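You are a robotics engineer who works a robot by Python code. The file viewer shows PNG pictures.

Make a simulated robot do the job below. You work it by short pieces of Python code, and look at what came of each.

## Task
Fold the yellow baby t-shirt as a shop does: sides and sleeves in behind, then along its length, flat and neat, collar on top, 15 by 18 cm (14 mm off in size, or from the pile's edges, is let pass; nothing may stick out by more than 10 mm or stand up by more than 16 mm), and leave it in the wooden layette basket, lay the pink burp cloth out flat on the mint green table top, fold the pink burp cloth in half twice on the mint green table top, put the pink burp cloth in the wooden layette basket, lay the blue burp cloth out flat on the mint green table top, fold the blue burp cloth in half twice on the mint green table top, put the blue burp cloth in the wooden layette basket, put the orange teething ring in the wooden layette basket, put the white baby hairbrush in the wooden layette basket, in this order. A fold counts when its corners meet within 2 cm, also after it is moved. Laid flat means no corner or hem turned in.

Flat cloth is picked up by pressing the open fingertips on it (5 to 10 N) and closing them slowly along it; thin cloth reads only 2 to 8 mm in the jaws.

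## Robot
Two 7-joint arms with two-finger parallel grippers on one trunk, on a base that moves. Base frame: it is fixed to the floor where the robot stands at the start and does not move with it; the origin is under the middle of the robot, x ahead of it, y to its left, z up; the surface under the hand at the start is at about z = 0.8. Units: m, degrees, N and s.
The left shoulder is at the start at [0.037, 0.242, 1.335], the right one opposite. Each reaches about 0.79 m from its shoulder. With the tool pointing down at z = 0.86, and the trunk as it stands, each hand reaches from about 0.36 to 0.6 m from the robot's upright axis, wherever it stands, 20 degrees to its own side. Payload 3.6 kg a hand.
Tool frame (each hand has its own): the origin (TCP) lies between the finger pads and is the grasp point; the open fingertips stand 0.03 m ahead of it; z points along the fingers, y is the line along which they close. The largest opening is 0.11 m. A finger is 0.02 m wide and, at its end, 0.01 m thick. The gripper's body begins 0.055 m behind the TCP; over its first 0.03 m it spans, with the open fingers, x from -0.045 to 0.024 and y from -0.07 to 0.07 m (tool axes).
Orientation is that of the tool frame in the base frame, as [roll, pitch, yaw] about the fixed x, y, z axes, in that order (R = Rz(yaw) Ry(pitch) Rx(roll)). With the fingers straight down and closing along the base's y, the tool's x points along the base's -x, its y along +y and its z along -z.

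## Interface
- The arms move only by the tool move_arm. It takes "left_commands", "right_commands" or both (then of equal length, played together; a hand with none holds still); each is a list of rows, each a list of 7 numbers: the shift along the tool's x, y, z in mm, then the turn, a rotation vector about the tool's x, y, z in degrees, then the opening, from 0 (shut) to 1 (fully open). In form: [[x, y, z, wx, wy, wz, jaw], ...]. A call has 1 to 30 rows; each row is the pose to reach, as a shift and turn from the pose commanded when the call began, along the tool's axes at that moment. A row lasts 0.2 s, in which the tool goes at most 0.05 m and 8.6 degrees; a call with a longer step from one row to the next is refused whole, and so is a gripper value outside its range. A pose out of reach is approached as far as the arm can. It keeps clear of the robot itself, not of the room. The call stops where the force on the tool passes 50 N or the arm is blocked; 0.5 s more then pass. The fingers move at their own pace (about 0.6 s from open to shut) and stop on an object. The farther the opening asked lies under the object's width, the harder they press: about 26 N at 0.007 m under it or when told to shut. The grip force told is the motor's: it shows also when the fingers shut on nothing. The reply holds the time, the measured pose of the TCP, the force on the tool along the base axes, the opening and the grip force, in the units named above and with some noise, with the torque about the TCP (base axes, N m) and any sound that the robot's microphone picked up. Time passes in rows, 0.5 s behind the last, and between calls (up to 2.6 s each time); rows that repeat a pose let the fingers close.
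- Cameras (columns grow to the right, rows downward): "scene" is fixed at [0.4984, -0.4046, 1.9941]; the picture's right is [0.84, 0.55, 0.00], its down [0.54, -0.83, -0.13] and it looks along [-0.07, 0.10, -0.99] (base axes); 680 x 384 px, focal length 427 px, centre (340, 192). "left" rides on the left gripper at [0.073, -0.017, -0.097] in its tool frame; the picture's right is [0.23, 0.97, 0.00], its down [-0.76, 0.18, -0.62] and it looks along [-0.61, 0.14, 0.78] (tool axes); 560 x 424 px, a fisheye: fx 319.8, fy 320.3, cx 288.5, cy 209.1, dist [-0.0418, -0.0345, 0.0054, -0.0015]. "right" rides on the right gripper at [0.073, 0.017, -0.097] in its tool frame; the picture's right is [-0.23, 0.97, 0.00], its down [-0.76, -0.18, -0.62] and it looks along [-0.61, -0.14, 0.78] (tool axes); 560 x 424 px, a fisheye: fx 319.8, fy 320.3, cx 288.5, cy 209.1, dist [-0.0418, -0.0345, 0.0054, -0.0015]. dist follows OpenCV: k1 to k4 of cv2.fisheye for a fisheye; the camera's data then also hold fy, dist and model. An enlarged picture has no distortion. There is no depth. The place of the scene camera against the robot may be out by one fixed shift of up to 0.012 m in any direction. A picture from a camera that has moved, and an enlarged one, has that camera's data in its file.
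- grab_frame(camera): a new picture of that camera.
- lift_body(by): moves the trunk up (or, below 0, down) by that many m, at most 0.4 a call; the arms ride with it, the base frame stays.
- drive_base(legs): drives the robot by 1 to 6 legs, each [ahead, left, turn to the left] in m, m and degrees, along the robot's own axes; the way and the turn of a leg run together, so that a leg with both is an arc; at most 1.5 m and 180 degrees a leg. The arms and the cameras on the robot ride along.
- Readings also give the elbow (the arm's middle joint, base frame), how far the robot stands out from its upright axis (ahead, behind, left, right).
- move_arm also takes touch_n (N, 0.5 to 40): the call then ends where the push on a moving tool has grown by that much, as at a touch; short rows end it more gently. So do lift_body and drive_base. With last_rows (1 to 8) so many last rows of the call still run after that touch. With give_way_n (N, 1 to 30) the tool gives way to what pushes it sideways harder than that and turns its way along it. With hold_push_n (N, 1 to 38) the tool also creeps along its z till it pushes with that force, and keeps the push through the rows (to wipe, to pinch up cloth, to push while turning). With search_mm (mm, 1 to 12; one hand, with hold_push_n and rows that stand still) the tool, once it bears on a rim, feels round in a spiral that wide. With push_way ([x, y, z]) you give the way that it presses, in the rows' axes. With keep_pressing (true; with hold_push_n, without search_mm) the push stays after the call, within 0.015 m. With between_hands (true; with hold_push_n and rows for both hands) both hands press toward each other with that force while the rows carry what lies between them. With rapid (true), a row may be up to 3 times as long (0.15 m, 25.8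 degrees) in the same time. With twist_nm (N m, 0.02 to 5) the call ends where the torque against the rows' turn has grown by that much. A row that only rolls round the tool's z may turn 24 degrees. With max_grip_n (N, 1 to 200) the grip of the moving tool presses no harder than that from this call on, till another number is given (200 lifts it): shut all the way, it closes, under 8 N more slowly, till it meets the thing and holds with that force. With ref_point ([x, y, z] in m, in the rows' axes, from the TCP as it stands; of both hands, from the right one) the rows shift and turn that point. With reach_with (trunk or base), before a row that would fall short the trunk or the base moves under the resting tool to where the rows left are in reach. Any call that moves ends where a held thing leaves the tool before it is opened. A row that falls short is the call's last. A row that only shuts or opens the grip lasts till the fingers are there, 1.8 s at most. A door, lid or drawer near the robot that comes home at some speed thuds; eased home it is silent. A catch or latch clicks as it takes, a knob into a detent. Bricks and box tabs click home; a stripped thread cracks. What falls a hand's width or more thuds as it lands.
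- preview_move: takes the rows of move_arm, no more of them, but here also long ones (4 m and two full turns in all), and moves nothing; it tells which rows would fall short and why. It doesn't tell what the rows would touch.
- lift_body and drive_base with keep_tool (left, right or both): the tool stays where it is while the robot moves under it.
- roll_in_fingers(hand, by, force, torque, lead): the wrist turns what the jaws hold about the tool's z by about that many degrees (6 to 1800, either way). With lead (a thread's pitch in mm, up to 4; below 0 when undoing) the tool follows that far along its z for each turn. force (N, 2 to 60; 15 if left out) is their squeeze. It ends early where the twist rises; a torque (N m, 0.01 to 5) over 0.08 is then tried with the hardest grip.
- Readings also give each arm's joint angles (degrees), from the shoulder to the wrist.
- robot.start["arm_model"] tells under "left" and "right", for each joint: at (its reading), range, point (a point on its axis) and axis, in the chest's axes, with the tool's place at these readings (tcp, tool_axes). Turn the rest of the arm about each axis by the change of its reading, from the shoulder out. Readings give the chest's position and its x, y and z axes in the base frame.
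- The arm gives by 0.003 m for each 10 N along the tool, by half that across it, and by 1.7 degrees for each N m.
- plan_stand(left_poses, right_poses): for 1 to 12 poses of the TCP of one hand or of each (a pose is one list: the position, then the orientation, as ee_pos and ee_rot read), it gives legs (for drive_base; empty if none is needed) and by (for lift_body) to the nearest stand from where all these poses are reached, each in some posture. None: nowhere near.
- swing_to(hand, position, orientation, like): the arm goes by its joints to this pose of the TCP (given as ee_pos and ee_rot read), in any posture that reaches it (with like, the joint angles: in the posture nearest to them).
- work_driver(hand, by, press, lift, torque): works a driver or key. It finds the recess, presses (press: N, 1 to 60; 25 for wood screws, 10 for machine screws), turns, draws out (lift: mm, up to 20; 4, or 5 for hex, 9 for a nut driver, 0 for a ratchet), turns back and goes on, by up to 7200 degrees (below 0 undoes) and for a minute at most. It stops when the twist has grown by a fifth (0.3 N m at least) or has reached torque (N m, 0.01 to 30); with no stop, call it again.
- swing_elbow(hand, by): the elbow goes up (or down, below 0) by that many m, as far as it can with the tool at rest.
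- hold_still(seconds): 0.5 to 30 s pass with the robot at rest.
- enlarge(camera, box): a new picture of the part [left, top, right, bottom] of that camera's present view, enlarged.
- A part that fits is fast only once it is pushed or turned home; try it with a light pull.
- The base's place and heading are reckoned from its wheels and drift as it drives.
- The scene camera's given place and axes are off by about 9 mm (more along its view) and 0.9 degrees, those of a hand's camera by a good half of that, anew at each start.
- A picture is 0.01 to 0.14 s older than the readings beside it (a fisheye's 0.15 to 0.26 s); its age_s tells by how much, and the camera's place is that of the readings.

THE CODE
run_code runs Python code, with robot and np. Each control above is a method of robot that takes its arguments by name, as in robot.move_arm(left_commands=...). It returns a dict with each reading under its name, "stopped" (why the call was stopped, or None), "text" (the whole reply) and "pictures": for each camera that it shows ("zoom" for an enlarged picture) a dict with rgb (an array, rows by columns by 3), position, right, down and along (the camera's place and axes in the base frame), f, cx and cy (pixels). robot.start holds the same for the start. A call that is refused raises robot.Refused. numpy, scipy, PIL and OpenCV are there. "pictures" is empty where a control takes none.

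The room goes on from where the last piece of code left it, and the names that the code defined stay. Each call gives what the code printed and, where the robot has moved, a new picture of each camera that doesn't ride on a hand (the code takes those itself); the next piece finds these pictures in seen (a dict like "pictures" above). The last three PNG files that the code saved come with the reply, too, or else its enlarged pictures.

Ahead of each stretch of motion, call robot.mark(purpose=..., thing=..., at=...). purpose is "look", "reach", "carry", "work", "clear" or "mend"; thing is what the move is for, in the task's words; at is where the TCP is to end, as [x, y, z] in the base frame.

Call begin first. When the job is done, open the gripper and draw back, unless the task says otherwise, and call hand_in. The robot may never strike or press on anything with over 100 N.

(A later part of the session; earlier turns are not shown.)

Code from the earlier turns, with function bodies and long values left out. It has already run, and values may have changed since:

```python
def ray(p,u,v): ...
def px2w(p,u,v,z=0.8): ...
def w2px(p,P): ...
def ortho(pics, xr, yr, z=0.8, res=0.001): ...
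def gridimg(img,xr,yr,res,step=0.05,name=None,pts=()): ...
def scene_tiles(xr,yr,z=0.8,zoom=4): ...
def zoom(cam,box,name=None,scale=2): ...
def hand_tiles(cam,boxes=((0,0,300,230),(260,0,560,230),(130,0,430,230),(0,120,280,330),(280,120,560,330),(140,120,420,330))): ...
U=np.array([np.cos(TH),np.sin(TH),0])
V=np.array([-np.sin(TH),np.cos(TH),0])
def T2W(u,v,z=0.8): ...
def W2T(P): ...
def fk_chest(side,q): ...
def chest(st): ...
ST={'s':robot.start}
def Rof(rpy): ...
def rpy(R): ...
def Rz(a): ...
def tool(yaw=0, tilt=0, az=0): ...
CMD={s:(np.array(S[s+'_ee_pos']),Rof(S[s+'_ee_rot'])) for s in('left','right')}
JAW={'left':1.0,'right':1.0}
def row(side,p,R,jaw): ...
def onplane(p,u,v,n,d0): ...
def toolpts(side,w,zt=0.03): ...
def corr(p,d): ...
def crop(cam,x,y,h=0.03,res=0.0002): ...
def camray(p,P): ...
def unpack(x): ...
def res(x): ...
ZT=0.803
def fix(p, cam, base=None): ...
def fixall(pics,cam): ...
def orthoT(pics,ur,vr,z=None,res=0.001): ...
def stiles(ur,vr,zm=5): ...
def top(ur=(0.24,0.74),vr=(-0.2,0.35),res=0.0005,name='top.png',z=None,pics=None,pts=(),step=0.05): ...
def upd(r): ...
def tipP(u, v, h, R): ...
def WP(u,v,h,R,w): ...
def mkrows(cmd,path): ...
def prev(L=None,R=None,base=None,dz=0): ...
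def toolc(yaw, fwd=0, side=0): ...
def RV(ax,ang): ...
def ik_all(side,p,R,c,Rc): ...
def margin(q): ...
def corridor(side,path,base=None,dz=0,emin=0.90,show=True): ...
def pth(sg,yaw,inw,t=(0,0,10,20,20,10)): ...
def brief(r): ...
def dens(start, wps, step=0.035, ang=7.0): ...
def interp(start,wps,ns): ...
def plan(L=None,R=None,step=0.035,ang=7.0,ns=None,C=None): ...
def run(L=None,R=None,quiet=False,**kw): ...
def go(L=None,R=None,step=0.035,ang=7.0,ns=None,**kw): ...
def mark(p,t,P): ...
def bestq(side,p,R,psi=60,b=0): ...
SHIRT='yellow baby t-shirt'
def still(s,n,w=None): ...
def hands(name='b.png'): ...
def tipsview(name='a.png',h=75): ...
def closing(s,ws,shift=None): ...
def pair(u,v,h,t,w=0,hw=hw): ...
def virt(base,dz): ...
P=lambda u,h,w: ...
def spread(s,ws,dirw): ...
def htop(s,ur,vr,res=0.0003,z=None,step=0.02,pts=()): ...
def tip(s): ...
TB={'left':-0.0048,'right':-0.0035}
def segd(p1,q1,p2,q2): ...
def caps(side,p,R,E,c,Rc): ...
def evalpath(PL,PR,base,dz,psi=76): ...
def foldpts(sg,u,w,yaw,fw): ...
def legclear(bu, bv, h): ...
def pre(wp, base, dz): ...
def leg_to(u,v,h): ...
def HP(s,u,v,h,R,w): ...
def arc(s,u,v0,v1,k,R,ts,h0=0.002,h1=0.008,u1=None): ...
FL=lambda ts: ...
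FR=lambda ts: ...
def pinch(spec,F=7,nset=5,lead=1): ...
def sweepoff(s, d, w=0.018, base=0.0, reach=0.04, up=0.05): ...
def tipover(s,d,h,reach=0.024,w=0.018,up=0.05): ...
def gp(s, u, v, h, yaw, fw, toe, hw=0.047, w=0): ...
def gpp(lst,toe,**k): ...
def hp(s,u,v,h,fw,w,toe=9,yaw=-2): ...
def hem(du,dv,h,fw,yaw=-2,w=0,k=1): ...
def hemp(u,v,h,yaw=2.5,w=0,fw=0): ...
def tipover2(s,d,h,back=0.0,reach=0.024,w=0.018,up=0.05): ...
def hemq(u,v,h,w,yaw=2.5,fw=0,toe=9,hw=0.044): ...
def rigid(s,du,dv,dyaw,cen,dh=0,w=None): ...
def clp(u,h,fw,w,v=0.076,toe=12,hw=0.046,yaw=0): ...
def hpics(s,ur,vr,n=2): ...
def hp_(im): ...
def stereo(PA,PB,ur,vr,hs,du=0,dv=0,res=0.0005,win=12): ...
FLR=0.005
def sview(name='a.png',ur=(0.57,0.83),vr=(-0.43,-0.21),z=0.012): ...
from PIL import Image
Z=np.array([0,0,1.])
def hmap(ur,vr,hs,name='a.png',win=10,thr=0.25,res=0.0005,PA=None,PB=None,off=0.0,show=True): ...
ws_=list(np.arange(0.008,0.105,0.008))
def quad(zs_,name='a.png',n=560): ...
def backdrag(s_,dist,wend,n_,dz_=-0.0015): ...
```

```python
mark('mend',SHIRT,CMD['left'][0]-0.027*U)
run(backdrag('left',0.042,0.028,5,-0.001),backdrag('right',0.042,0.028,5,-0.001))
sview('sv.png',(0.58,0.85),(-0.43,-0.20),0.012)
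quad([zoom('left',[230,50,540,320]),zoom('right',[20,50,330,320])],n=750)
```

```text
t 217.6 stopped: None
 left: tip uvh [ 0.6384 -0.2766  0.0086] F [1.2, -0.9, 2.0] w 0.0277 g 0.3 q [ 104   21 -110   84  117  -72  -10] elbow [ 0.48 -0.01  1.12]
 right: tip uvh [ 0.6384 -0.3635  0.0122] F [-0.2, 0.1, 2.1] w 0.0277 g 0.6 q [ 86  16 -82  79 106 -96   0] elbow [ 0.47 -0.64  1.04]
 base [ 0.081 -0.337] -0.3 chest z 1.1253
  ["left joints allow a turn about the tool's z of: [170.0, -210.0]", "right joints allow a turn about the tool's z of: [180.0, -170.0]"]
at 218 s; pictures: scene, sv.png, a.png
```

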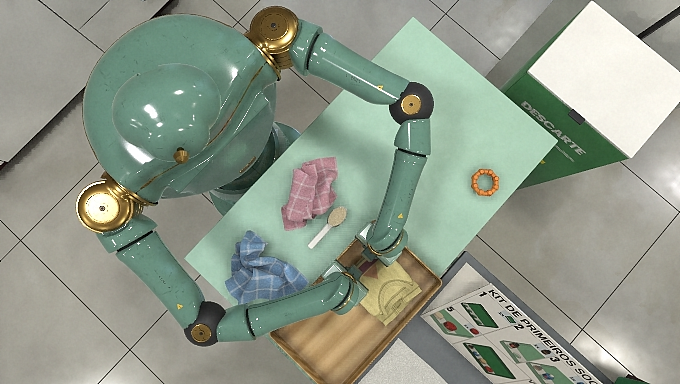

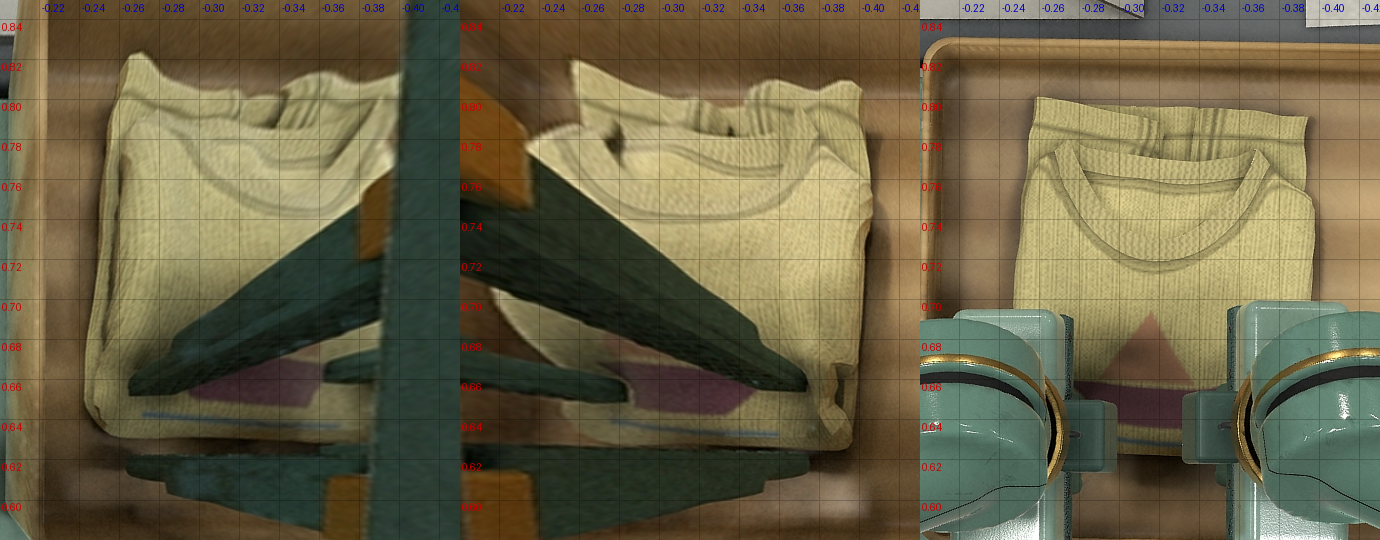

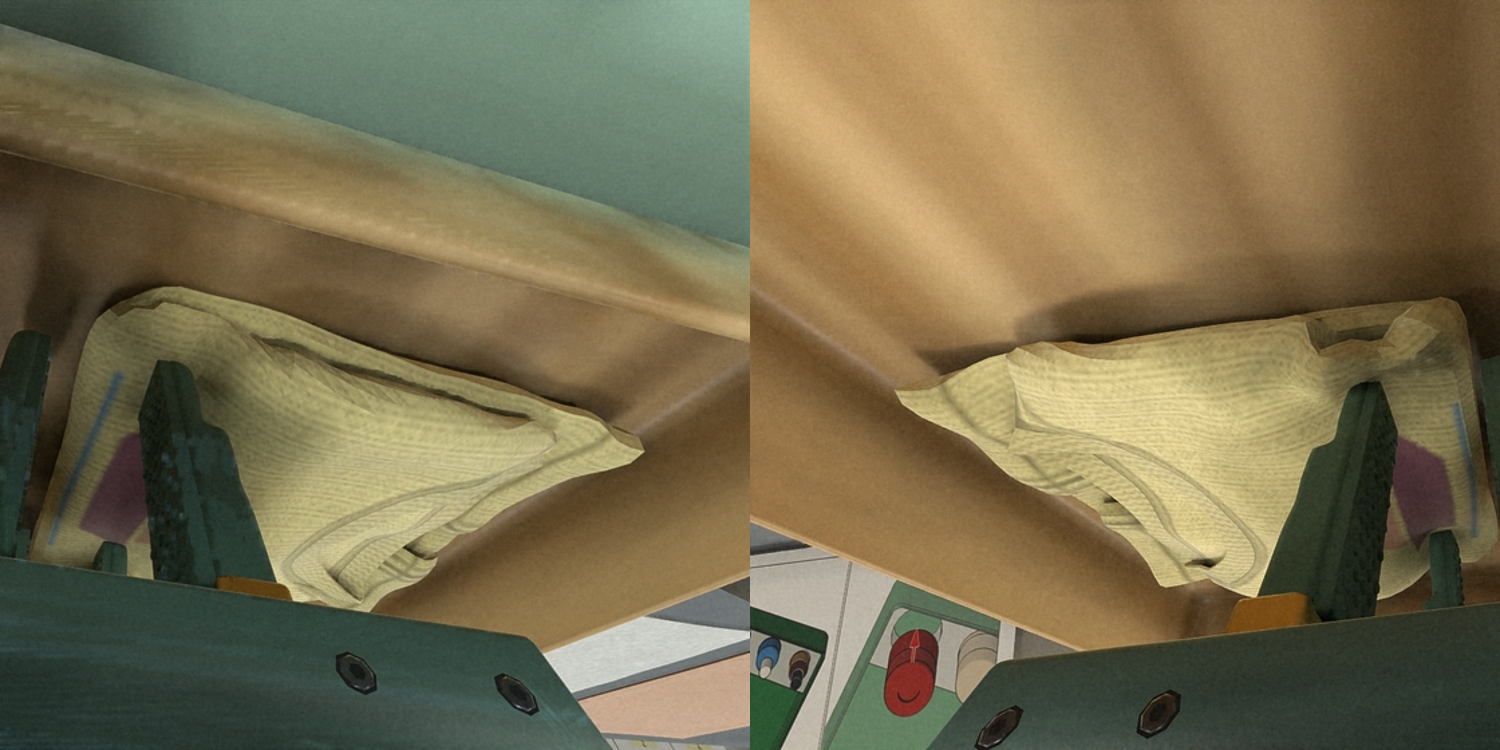

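```python
def two(s_,near,far,toe=10):
    # pose from the inner edges of the two fingertips (u,v,h above the true table); camera outward
    n_=np.array(near,float); f_=np.array(far,float); d_=f_-n_; L_=np.linalg.norm(d_); c_=(n_+f_)/2
    yaw_=np.degrees(np.arctan2(d_[1],d_[0])); fw_=np.degrees(np.arcsin(d_[2]/L_)); sg_=1 if s_=='left' else -1
    R_=Rz(yaw_)@toolc(-90*sg_,fw_,-sg_*toe)
    y_=R_[:,1]; dw_=(d_[0]*U+d_[1]*V+d_[2]*Z)/L_
    y_=dw_*np.sign(y_@dw_); z_=R_[:,2]-y_*(R_[:,2]@y_); z_/=np.linalg.norm(z_); R_=np.column_stack([np.cross(y_,z_),y_,z_])
    return HP(s_,c_[0],c_[1],c_[2],R_,min(0.11,max(0,L_-0.004)))
VC=-0.324
def pair(un,hn,uf,hf,wn=0.046,wf=0.056,toe=6,dr=0.0,dhr=0.0):
    return (two('left',(un,VC+wn,FLR+hn),(uf,VC+wf,FLR+hf),toe),two('right',(un+dr,VC-wn,FLR+hn+dhr),(uf+dr,VC-wf,FLR+hf+dhr),toe))
P0_=[(CMD[s_][0]+0.03*Z,CMD[s_][1],JAW[s_]) for s_ in('left','right')]
P1_=pair(0.681,0.058,0.793,0.046,dr=-0.003)
print(P1_[0][2],P0_[0])
a,b=plan([P0_[0],P1_[0]],[P0_[1],P1_[1]],step=0.03); print(len(a),prev(a,b))
P2_=pair(0.681,0.017,0.793,0.004,dr=-0.003); P3_=pair(0.70,0.017,0.793,0.004,dr=-0.003)
a2,b2=plan([P0_[0],P1_[0],P2_[0],P3_[0]],[P0_[1],P1_[1],P2_[1],P3_[1]],step=0.03); print(prev(a2,b2))
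```

```text
0.9916730867801583 (array([ 0.5837, -0.3729,  0.8711]), array([[ 0.1711,  0.9852,  0.0097],
       [ 0.9701, -0.1667, -0.1761],
       [-0.1719,  0.0395, -0.9843]]), 0.2545454545454546)
5 left hand would fall short: row 5 (row 5: the arm is stretched; short by 0.003 m and 0.0 degrees; the last pose is in reach with the trunk moved by -0.15 m; with reach_with the robot looks for a place from which the rows are in reach)
right hand would fall short: row 5 (row 5: the arm is stretched; short by 0.01 m and 1.0 degrees; the last pose is in reach with the trunk moved by -0.15 m; with reach_with the robot looks for a place from which the rows are in reach)
left hand would fall short: row 5, 6, 7, 8 (row 5: the arm is stretched; short by 0.003 m and 0.0 degrees; the last pose is in reach with the trunk moved by -0.15 m; with reach_with the robot looks for a place from which the rows are in reach)
right hand would fall short: row 5, 6, 7, 8 (row 5: the arm is stretched; short by 0.01 m and 1.0 degrees; the last pose is in reach with the trunk moved by -0.2 m; with reach_with the robot looks for a place from which the rows are in reach)
at 218 s; pictures: scene
```

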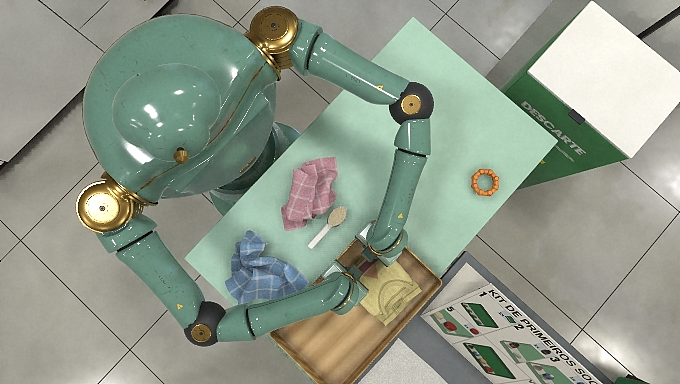

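```python
for sh_,toe_ in((0,10),(0,14),(-0.012,10),(-0.02,10)):
    Q_=[pair(0.681+sh_,0.058,0.793+sh_,0.046,dr=-0.003,toe=toe_),pair(0.681+sh_,0.017,0.793+sh_,0.004,dr=-0.003,toe=toe_),pair(0.70+sh_,0.017,0.793+sh_,0.004,dr=-0.003,toe=toe_)]
    a2,b2=plan([P0_[0]]+[x_[0] for x_ in Q_],[P0_[1]]+[x_[1] for x_ in Q_],step=0.03); print(sh_,toe_,prev(a2,b2)[:400])
print(ST['s']['text'])
```

```text
0 10 left hand would fall short: row 7, 8 (row 7: the arm is stretched; short by 0.021 m and 0.0 degrees; the last pose is in reach with the trunk moved by -0.15 m; with reach_with the robot looks for a place from which the rows are in reach)
right hand would fall short: row 5, 6, 7, 8 (row 5: the arm is stretched; short by 0.005 m and 1.0 degrees; the last pose is in reach with the trunk moved by -0.0
0 14 left hand would fall short: row 8 (row 8: the arm is stretched; short by 0.011 m and 2.0 degrees; the last pose is in reach with the trunk moved by -0.15 m; with reach_with the robot looks for a place from which the rows are in reach)
right hand would fall short: row 6, 7, 8 (row 6: the arm is stretched; short by 0.011 m and 0.0 degrees; the last pose is in reach with the trunk moved by -0.15 m; w
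-0.012 10 left hand would fall short: row 8 (row 8: the arm is stretched; short by 0.005 m and 1.0 degrees; the last pose is in reach with the trunk moved by -0.15 m; with reach_with the robot looks for a place from which the rows are in reach)
right hand would fall short: row 8 (row 8: the arm is stretched; short by 0.011 m and 2.0 degrees; the last pose is in reach with the trunk moved by -0.15 m; with re
-0.02 10 right hand would fall short: row 7 (row 7: the arm is stretched; short by 0.005 m and 1.0 degrees; the last pose is in reach with the trunk moved by -0.15 m; with reach_with the robot looks for a place from which the rows are in reach)
clock: 217.6
left_ee_pos: [0.5837, -0.3729, 0.8411]
left_ee_rot: [177.7, 9.9, 80.0]
left_ft_force: [1.2, -0.9, 2.0]
left_ft_torque: [0.07, -0.01, -0.01]
left_width: 0.0277
left_gripper_force: 0.3
left_joint angles: [104.0, 20.9, -110.4, 83.6, 117.1, -71.6, -9.6]
left_elbow: [0.468, -0.09, 1.1221]
right_ee_pos: [0.5677, -0.4688, 0.8447]
right_ee_rot: [-177.8, 10.0, -99.0]
right_ft_force: [-0.2, 0.1, 2.1]
right_ft_torque: [-0.02, -0.12, -0.02]
right_width: 0.0277
right_gripper_force: 0.6
right_joint angles: [86.1, 16.4, -82.5, 79.2, 106.5, -96.0, -0.2]
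right_elbow: [0.3551, -0.7088, 1.041]
left joints allow a turn about the tool's z of: [170.0, -210.0]
right joints allow a turn about the tool's z of: [180.0, -170.0]
trunk travel left (down, up): [-0.239, 0.524]
robot x, y, heading: [0.0242, -0.3453, -9.8]
stands out: [0.62, 0.32, 0.4, 0.37]
chest position: [0.0959, -0.3569, 1.1253]
chest axes: [[0.9633, -0.1685, -0.2087], [0.1723, 0.985, -0.0001], [0.2056, -0.0359, 0.978]]
at 218 s; pictures: scene
```

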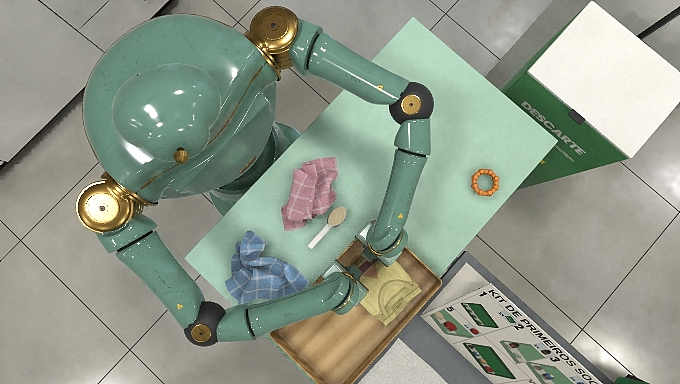

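```python
mark('mend',SHIRT,CMD['left'][0]-0.023*U)
run(backdrag('left',0.023,0.028,4,-0.0007),backdrag('right',0.023,0.028,4,-0.0007))
sview('sv.png',(0.55,0.85),(-0.43,-0.20),0.012)
```

```text
t 219.2 stopped: None
 left: tip uvh [ 0.6146 -0.2761  0.0083] F [1.0, -0.8, 2.1] w 0.0277 g 0.8 q [ 105   23 -111   90  114  -70   -5] elbow [ 0.47 -0.    1.13]
 right: tip uvh [ 0.6154 -0.3632  0.0116] F [0.0, 0.0, 2.5] w 0.0277 g 0.4 q [ 86  19 -84  86 106 -96   4] elbow [ 0.46 -0.65  1.04]
 base [ 0.081 -0.337] -0.3 chest z 1.1253
  ["left joints allow a turn about the tool's z of: [170.0, -200.0]", "right joints allow a turn about the tool's z of: [200.0, -180.0]"]
at 219 s; pictures: scene, sv.png
```

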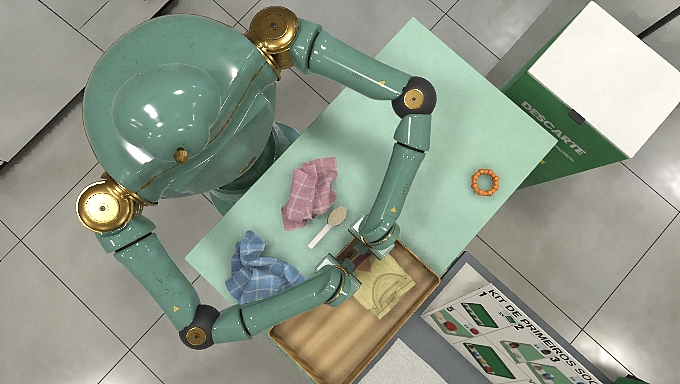

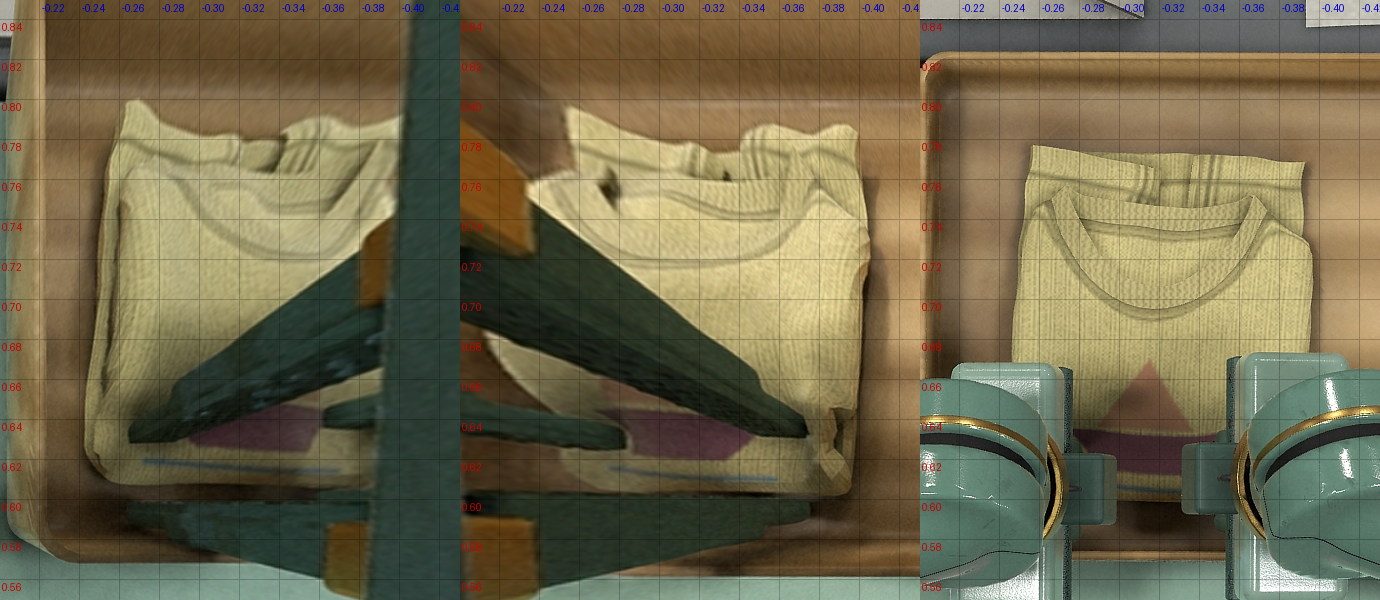

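```python
P0_=[(CMD[s_][0]+0.032*Z+0.004*U,CMD[s_][1],JAW[s_]) for s_ in('left','right')]
Q_=[pair(0.658,0.057,0.770,0.046,dr=-0.005,toe=10),pair(0.658,0.017,0.770,0.004,dr=-0.005,toe=10),pair(0.678,0.016,0.770,0.004,dr=-0.005,toe=10)]
a2,b2=plan([P0_[0]]+[x_[0] for x_ in Q_],[P0_[1]]+[x_[1] for x_ in Q_],step=0.03); t_=prev(a2,b2); print(t_[:400])
if t_.startswith('every'):
    mark('reach',SHIRT,Q_[0][0][0])
    a,b=plan([P0_[0],Q_[0][0]],[P0_[1],Q_[0][1]],step=0.03); run(a,b)
    sview('sv.png',(0.56,0.83),(-0.43,-0.20),0.012); hands()
```

```text
every row is in reach
t 221.5 stopped: None
 left: tip uvh [ 0.7146 -0.2737  0.0501] F [0.1, -0.3, -0.4] w 0.1092 g 0.1 q [ 102    7 -105   43  140  -93  -22] elbow [ 0.49 -0.09  1.11]
 right: tip uvh [ 0.7093 -0.3758  0.0523] F [-0.3, -0.4, 0.7] w 0.109 g 0.0 q [  92    3  -78   42  120 -106  -14] elbow [ 0.48 -0.57  1.08]
 base [ 0.081 -0.337] -0.3 chest z 1.1265
  ["left joints allow a turn about the tool's z of: [160.0, -200.0]", "right joints allow a turn about the tool's z of: [200.0, -160.0]"]
at 222 s; pictures: scene, sv.png, b.png
```

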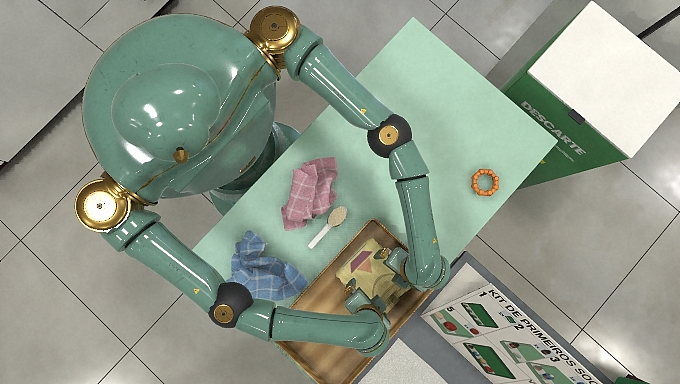

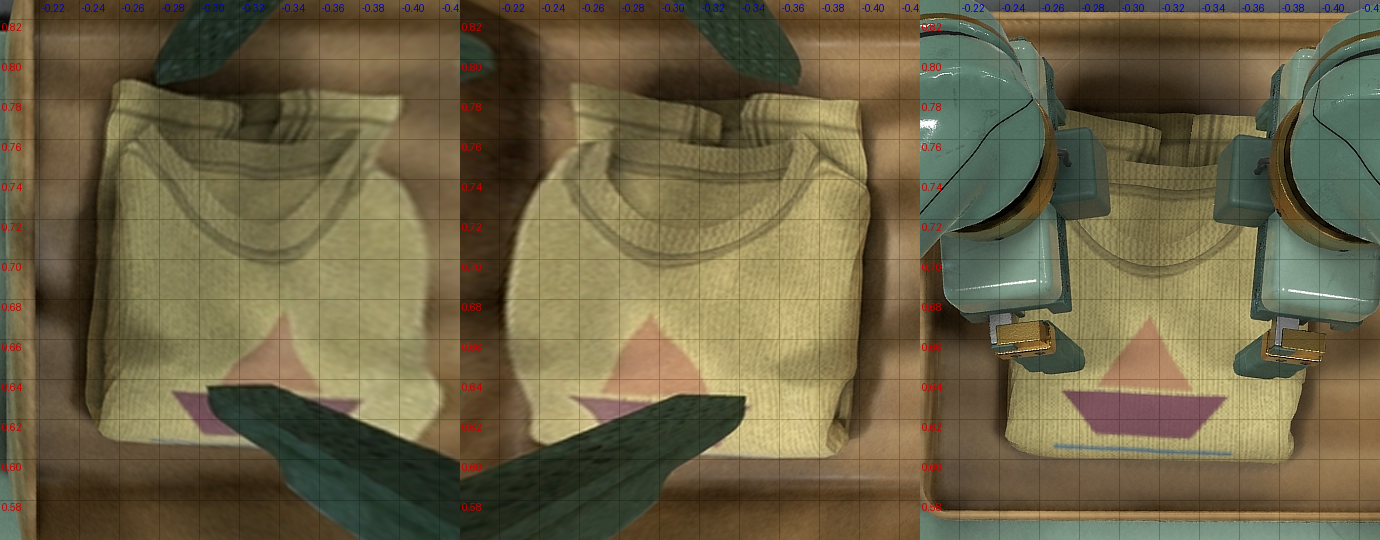

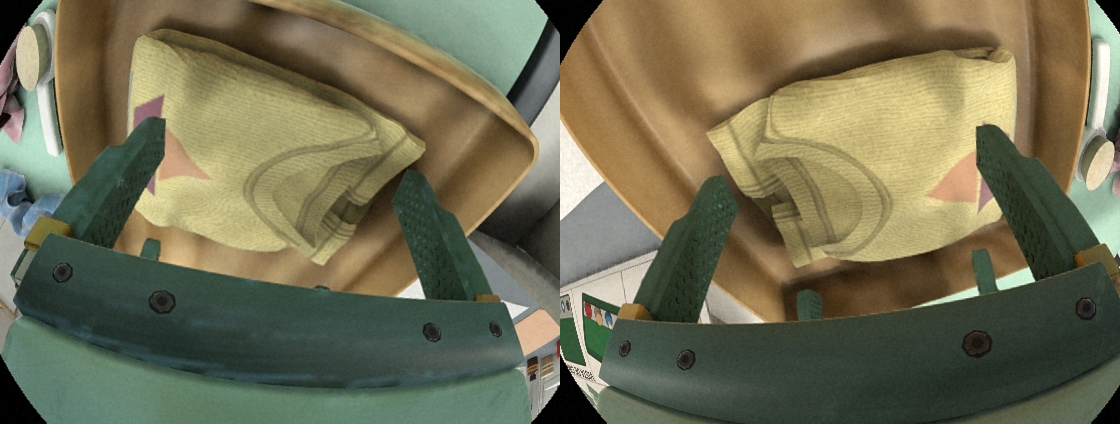

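```python
Q_=[pair(0.662,0.032,0.774,0.020,dr=-0.006,toe=10,wf=0.055),pair(0.662,0.019,0.774,0.0065,dr=-0.006,toe=10,wf=0.055),pair(0.682,0.016,0.774,0.004,dr=-0.006,toe=10,wf=0.055)]
a2,b2=plan([x_[0] for x_ in Q_],[x_[1] for x_ in Q_],step=0.02); t_=prev(a2,b2); print(t_[:400])
mark('work',SHIRT,Q_[1][0][0])
a,b=plan([x_[0] for x_ in Q_[:2]],[x_[1] for x_ in Q_[:2]],ns=[2,2]); run(a,b,quiet=True)
run(still('left',4),still('right',4),hold_push_n=3.5)
print(ST['s']['left_ft_torque'],ST['s']['right_ft_torque'])
sview('sv.png',(0.56,0.83),(-0.43,-0.20),0.012); hands()
```

```text
every row is in reach
t 223.9 stopped: None
 left: tip uvh [ 0.7178 -0.2743  0.0093] F [-0.1, -0.1, 2.9] w 0.1091 g 0.0 q [  97    4 -104   37  137  -91  -28] elbow [ 0.48 -0.1   1.09]
 right: tip uvh [ 0.7119 -0.374   0.0122] F [-0.2, 0.1, 1.9] w 0.109 g 0.0 q [  89   -1  -78   32  116 -102  -21] elbow [ 0.48 -0.54  1.06]
 base [ 0.081 -0.337] -0.3 chest z 1.1266
  ["left joints allow a turn about the tool's z of: [150.0, -210.0]", "right joints allow a turn about the tool's z of: [200.0, -150.0]"]
[0.07, -0.1, 0.0] [-0.02, -0.03, -0.01]
at 226 s; pictures: scene, sv.png, b.png
```

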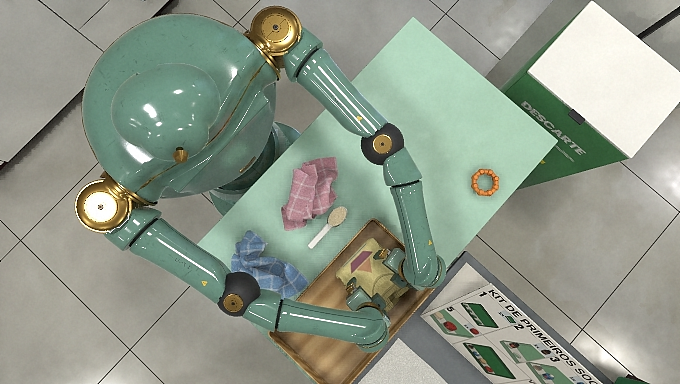

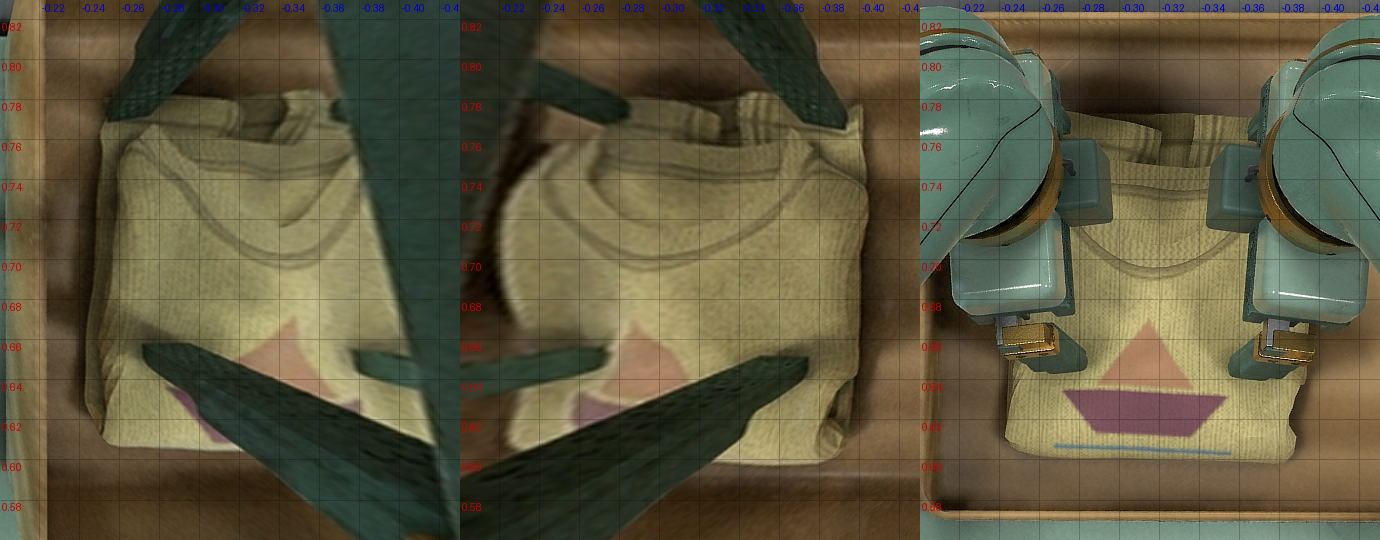

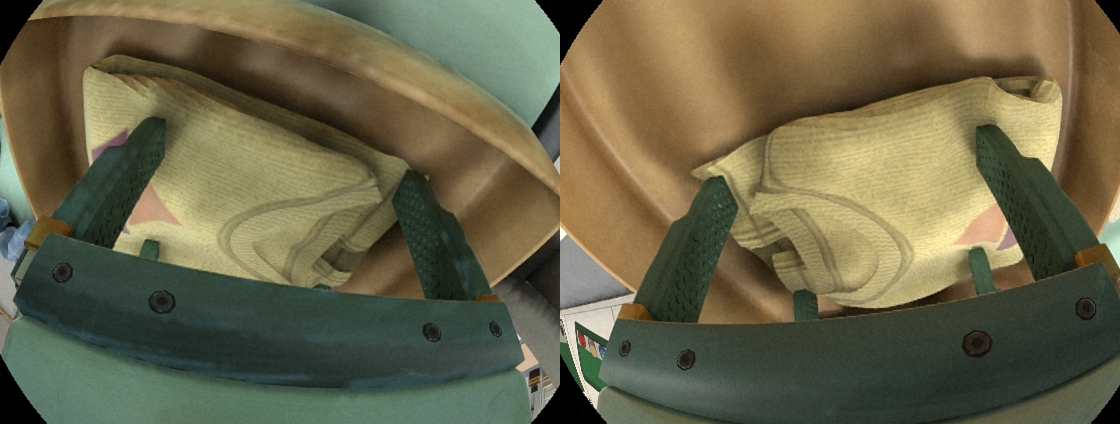

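```python
def ydir(s_,d_):
    y_=CMD[s_][1][:,1]; return y_*np.sign(y_@d_)
ws_=[0.109,0.109,0.105,0.101,0.097,0.093,0.090,0.090]
mark('work',SHIRT,CMD['left'][0]+0.009*U)
run(closing('left',ws_,ydir('left',U)),closing('right',ws_,ydir('right',U)),hold_push_n=3.5)
print(ST['s']['left_ft_torque'],ST['s']['right_ft_torque'])
sview('sv.png',(0.56,0.83),(-0.43,-0.20),0.012); hands()
```

```text
t 228.4 stopped: None
 left: tip uvh [ 0.727  -0.2738  0.0081] F [-0.8, -0.9, 4.5] w 0.0888 g 0.1 q [  95    0 -102   27  138  -94  -32] elbow [ 0.48 -0.13  1.08]
 right: tip uvh [ 0.7203 -0.374   0.011 ] F [-1.0, -0.3, 3.3] w 0.0888 g 0.0 q [  90   -6  -76   21  116 -102  -28] elbow [ 0.47 -0.52  1.07]
 base [ 0.081 -0.337] -0.3 chest z 1.1266
  ["left joints allow a turn about the tool's z of: [140.0, -210.0]", "right joints allow a turn about the tool's z of: [210.0, -140.0]"]
[0.02, -0.14, -0.03] [0.0, -0.07, -0.02]
at 228 s; pictures: scene, sv.png, b.png
```

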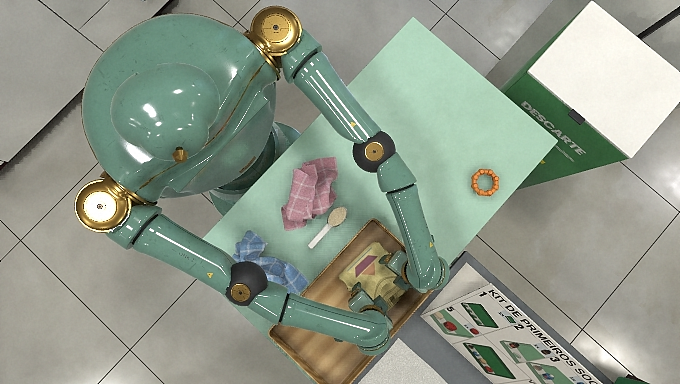

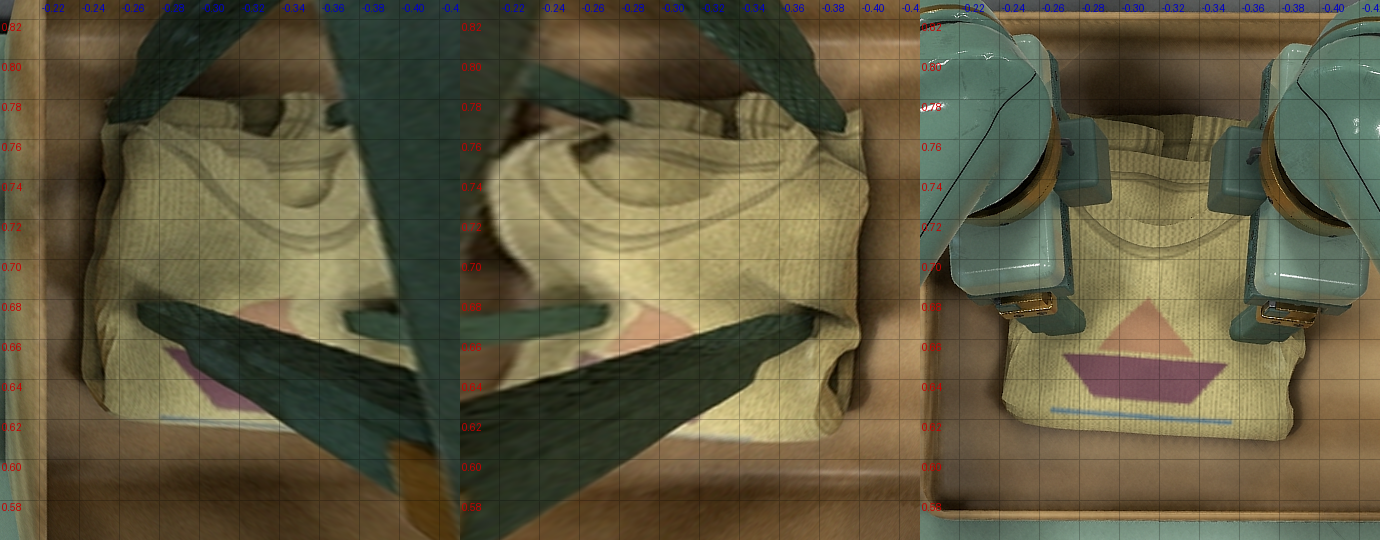

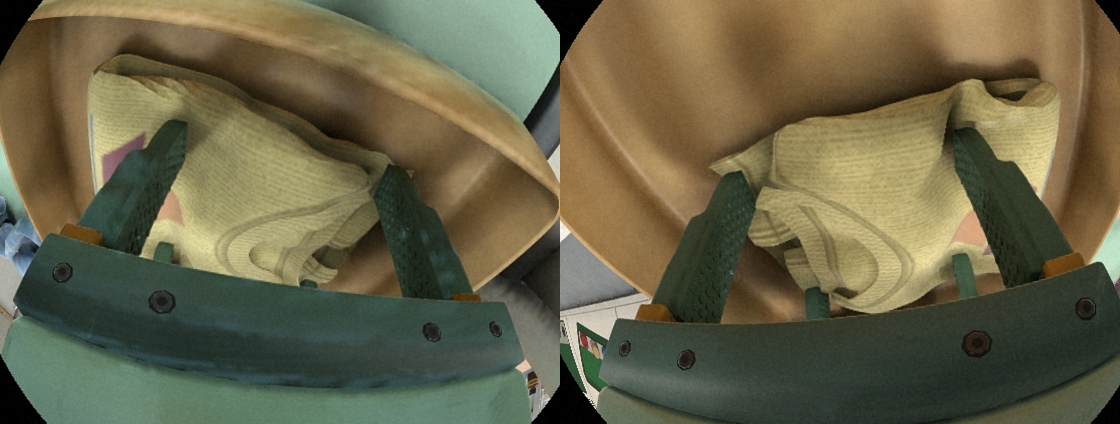

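```python
quad([zoom('left',[70,30,250,170]),zoom('left',[230,80,430,260]),zoom('right',[130,80,330,260]),zoom('right',[330,50,510,190])],n=640)
```

```text
at 228 s; pictures: a.png
```

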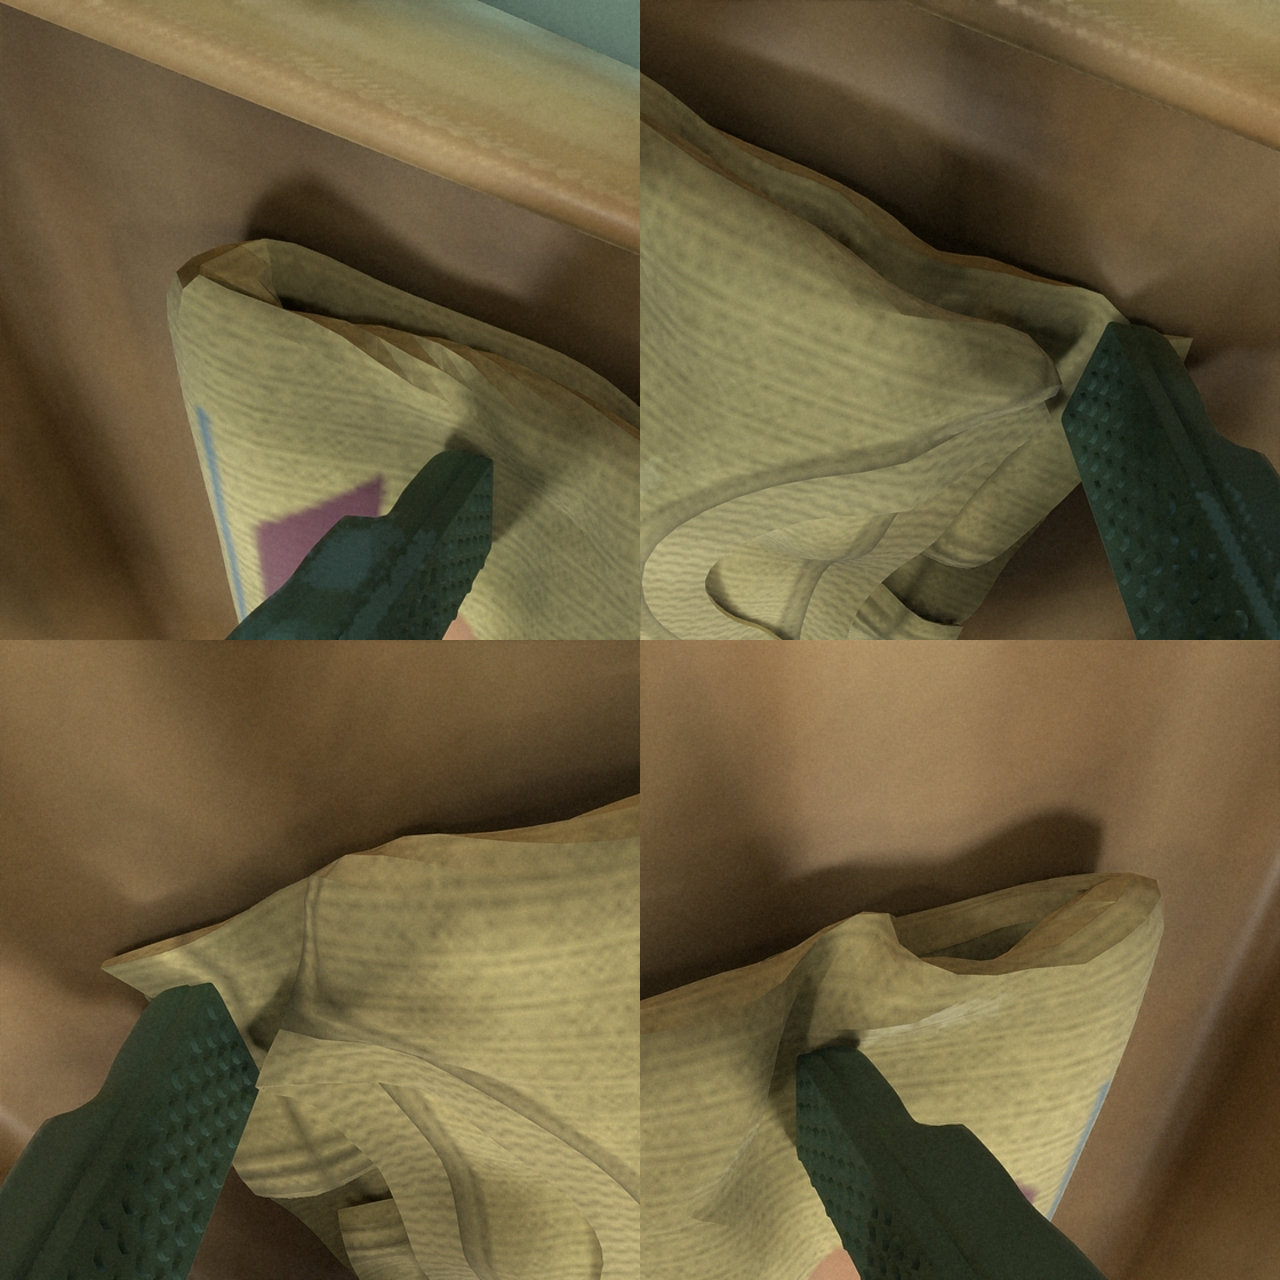

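```python
def ftips(s_):
    p_,R_=CMD[s_]; y_=ydir(s_,U); w_=ST['s'][s_+'_width']/2+0.002; c_=p_+0.03*R_[:,2]
    return [W2T(c_+k_*y_*w_)-[0,0,ZT+TB[s_]] for k_ in(-1,1)]
NP={s_:ftips(s_) for s_ in('left','right')}; print(NP)
def rock(s_,hn,uf,hf,vf=None,un=None,toe=10):
    n_,f_=NP[s_]; k_=(uf-n_[0])/(f_[0]-n_[0])
    return two(s_,(n_[0] if un is None else un,n_[1],FLR+hn),(uf,n_[1]+(f_[1]-n_[1])*k_ if vf is None else vf,FLR+hf),toe)
L_=[rock('left',0.011,0.774,0.010),rock('left',0.011,0.770,0.036)]; R_=[rock('right',0.0125,0.768,0.011),rock('right',0.0125,0.764,0.037)]
mark('work',SHIRT,L_[-1][0])
a,b=plan(L_,R_,ns=[2,4]); print(prev(a,b)); run(a,b)
sview('sv.png',(0.56,0.83),(-0.43,-0.20),0.012); hands()
```

```text
{'left': [array([ 0.681 , -0.2775,  0.0177]), array([ 0.773 , -0.27  ,  0.0082])], 'right': [array([ 0.6743, -0.3703,  0.0195]), array([ 0.7663, -0.3777,  0.0096])]}
every row is in reach
t 230.1 stopped: None
 left: tip uvh [ 0.7247 -0.2743  0.0232] F [-0.1, -1.0, 3.8] w 0.0887 g 0.0 q [ 106   16 -113   72  108  -63  -11] elbow [ 0.48 -0.04  1.13]
 right: tip uvh [ 0.7194 -0.375   0.0256] F [-1.1, 1.0, 2.8] w 0.0888 g 0.0 q [ 88  14 -83  70  94 -86  -5] elbow [ 0.47 -0.63  1.05]
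 base [ 0.081 -0.337] -0.3 chest z 1.1254
  ["left joints allow a turn about the tool's z of: [160.0, -200.0]", "right joints allow a turn about the tool's z of: [180.0, -160.0]"]
at 230 s; pictures: scene, sv.png, b.png
```

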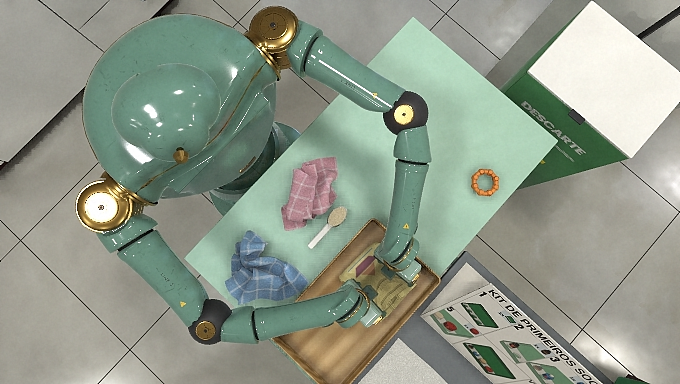

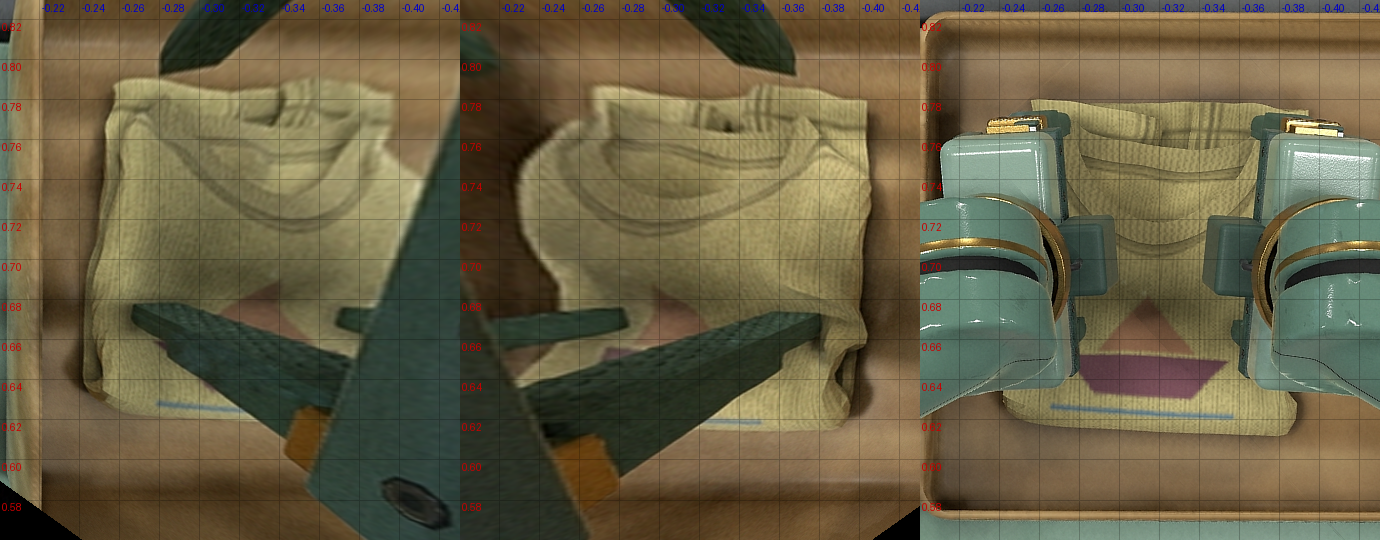

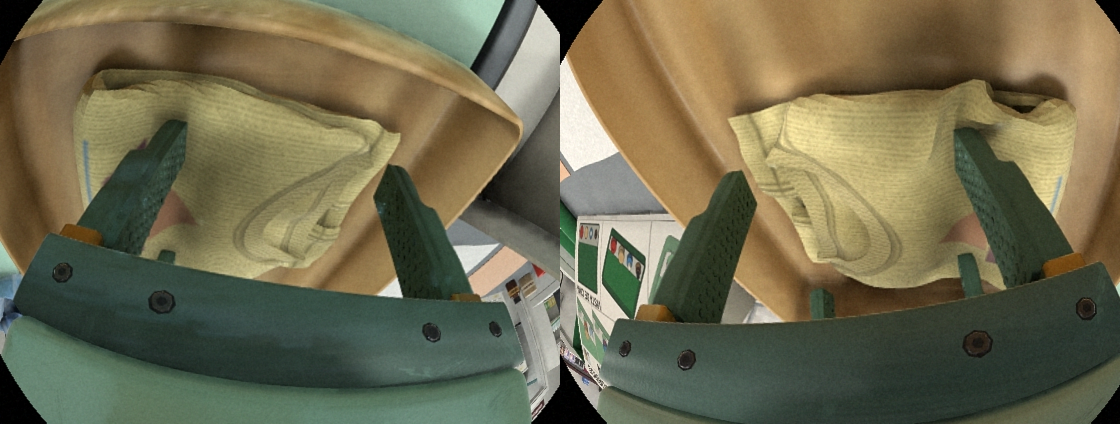

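```python
def seqC(s_,o_,hh_):
    return [rock(s_,0.012+hh_,0.742+o_,0.037),rock(s_,0.0095+hh_,0.743+o_,0.022+hh_),rock(s_,0.0085+hh_,0.752+o_,0.015+hh_),rock(s_,0.008+hh_,0.758+o_,0.013+hh_)]
L_=seqC('left',0,0); R_=seqC('right',-0.006,0.0015)
mark('work',SHIRT,L_[-1][0])
a,b=plan(L_,R_,ns=[3,3,2,2]); print(prev(a,b)); run(a,b)
print(ST['s']['left_ft_torque'],ST['s']['right_ft_torque'])
sview('sv.png',(0.56,0.83),(-0.43,-0.20),0.012); hands()
```

```text
every row is in reach
t 232.5 stopped: None
 left: tip uvh [ 0.7191 -0.2737  0.0115] F [-1.0, 0.1, 4.0] w 0.0738 g 0.9 q [ 101   11 -108   57  125  -76  -21] elbow [ 0.49 -0.06  1.11]
 right: tip uvh [ 0.7128 -0.373   0.0142] F [-1.0, 0.2, 3.2] w 0.0738 g 0.2 q [ 88   8 -81  55 106 -93 -13] elbow [ 0.47 -0.6   1.05]
 base [ 0.081 -0.337] -0.3 chest z 1.1255
  ["left joints allow a turn about the tool's z of: [160.0, -210.0]", "right joints allow a turn about the tool's z of: [190.0, -160.0]"]
[0.04, 0.25, -0.03] [0.02, 0.06, -0.02]
at 232 s; pictures: scene, sv.png, b.png
```

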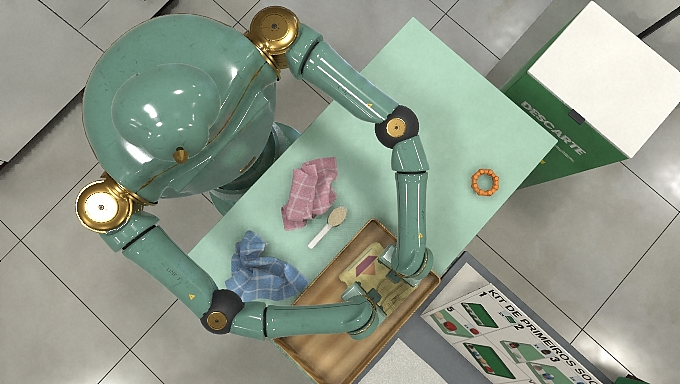

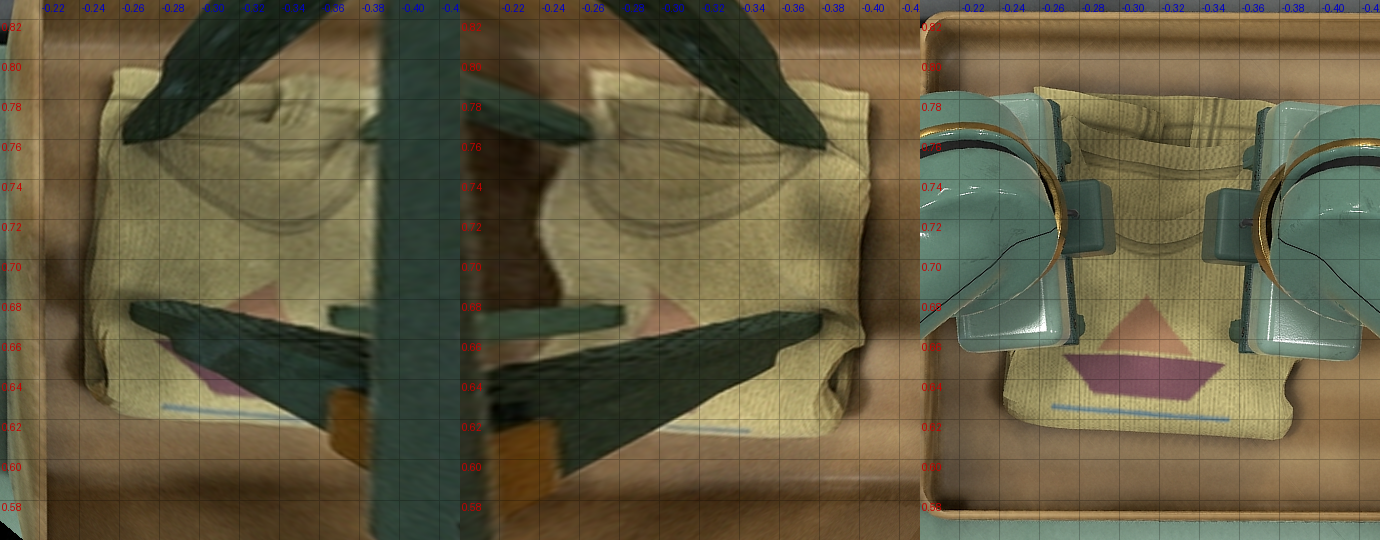

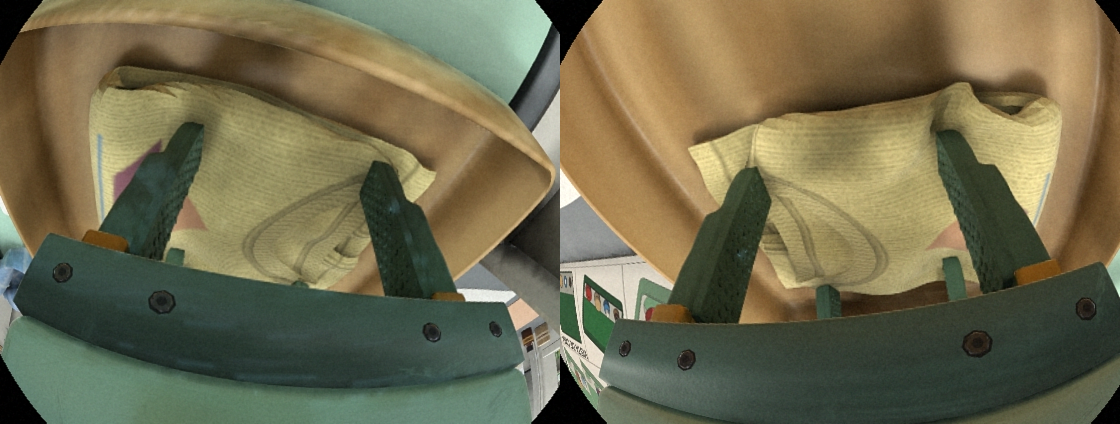

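```python
def seqD(s_,o_,hh_):
    return [rock(s_,0.0075+hh_,0.759+o_,0.011+hh_),rock(s_,0.0075+hh_,0.769+o_,0.0105+hh_)]
L_=seqD('left',0,0); R_=seqD('right',-0.006,0.001)
a,b=plan(L_,R_,ns=[1,3]); print(prev(a,b)); run(a,b)
print(ST['s']['left_ft_torque'],ST['s']['right_ft_torque'])
sview('sv.png',(0.56,0.83),(-0.43,-0.20),0.012); hands()
```

```text
every row is in reach
t 233.8 stopped: None
 left: tip uvh [ 0.7246 -0.2738  0.0104] F [-1.5, 0.0, 5.3] w 0.0847 g 0.6 q [ 100   10 -107   52  127  -78  -24] elbow [ 0.49 -0.07  1.1 ]
 right: tip uvh [ 0.7188 -0.3739  0.0124] F [-1.5, 0.1, 4.3] w 0.0827 g 0.2 q [ 88   6 -80  49 108 -94 -16] elbow [ 0.48 -0.58  1.05]
 base [ 0.081 -0.337] -0.3 chest z 1.1257
  ["left joints allow a turn about the tool's z of: [150.0, -210.0]", "right joints allow a turn about the tool's z of: [190.0, -150.0]"]
[0.11, 0.31, -0.03] [0.02, 0.12, 0.0]
at 234 s; pictures: scene, sv.png, b.png
```

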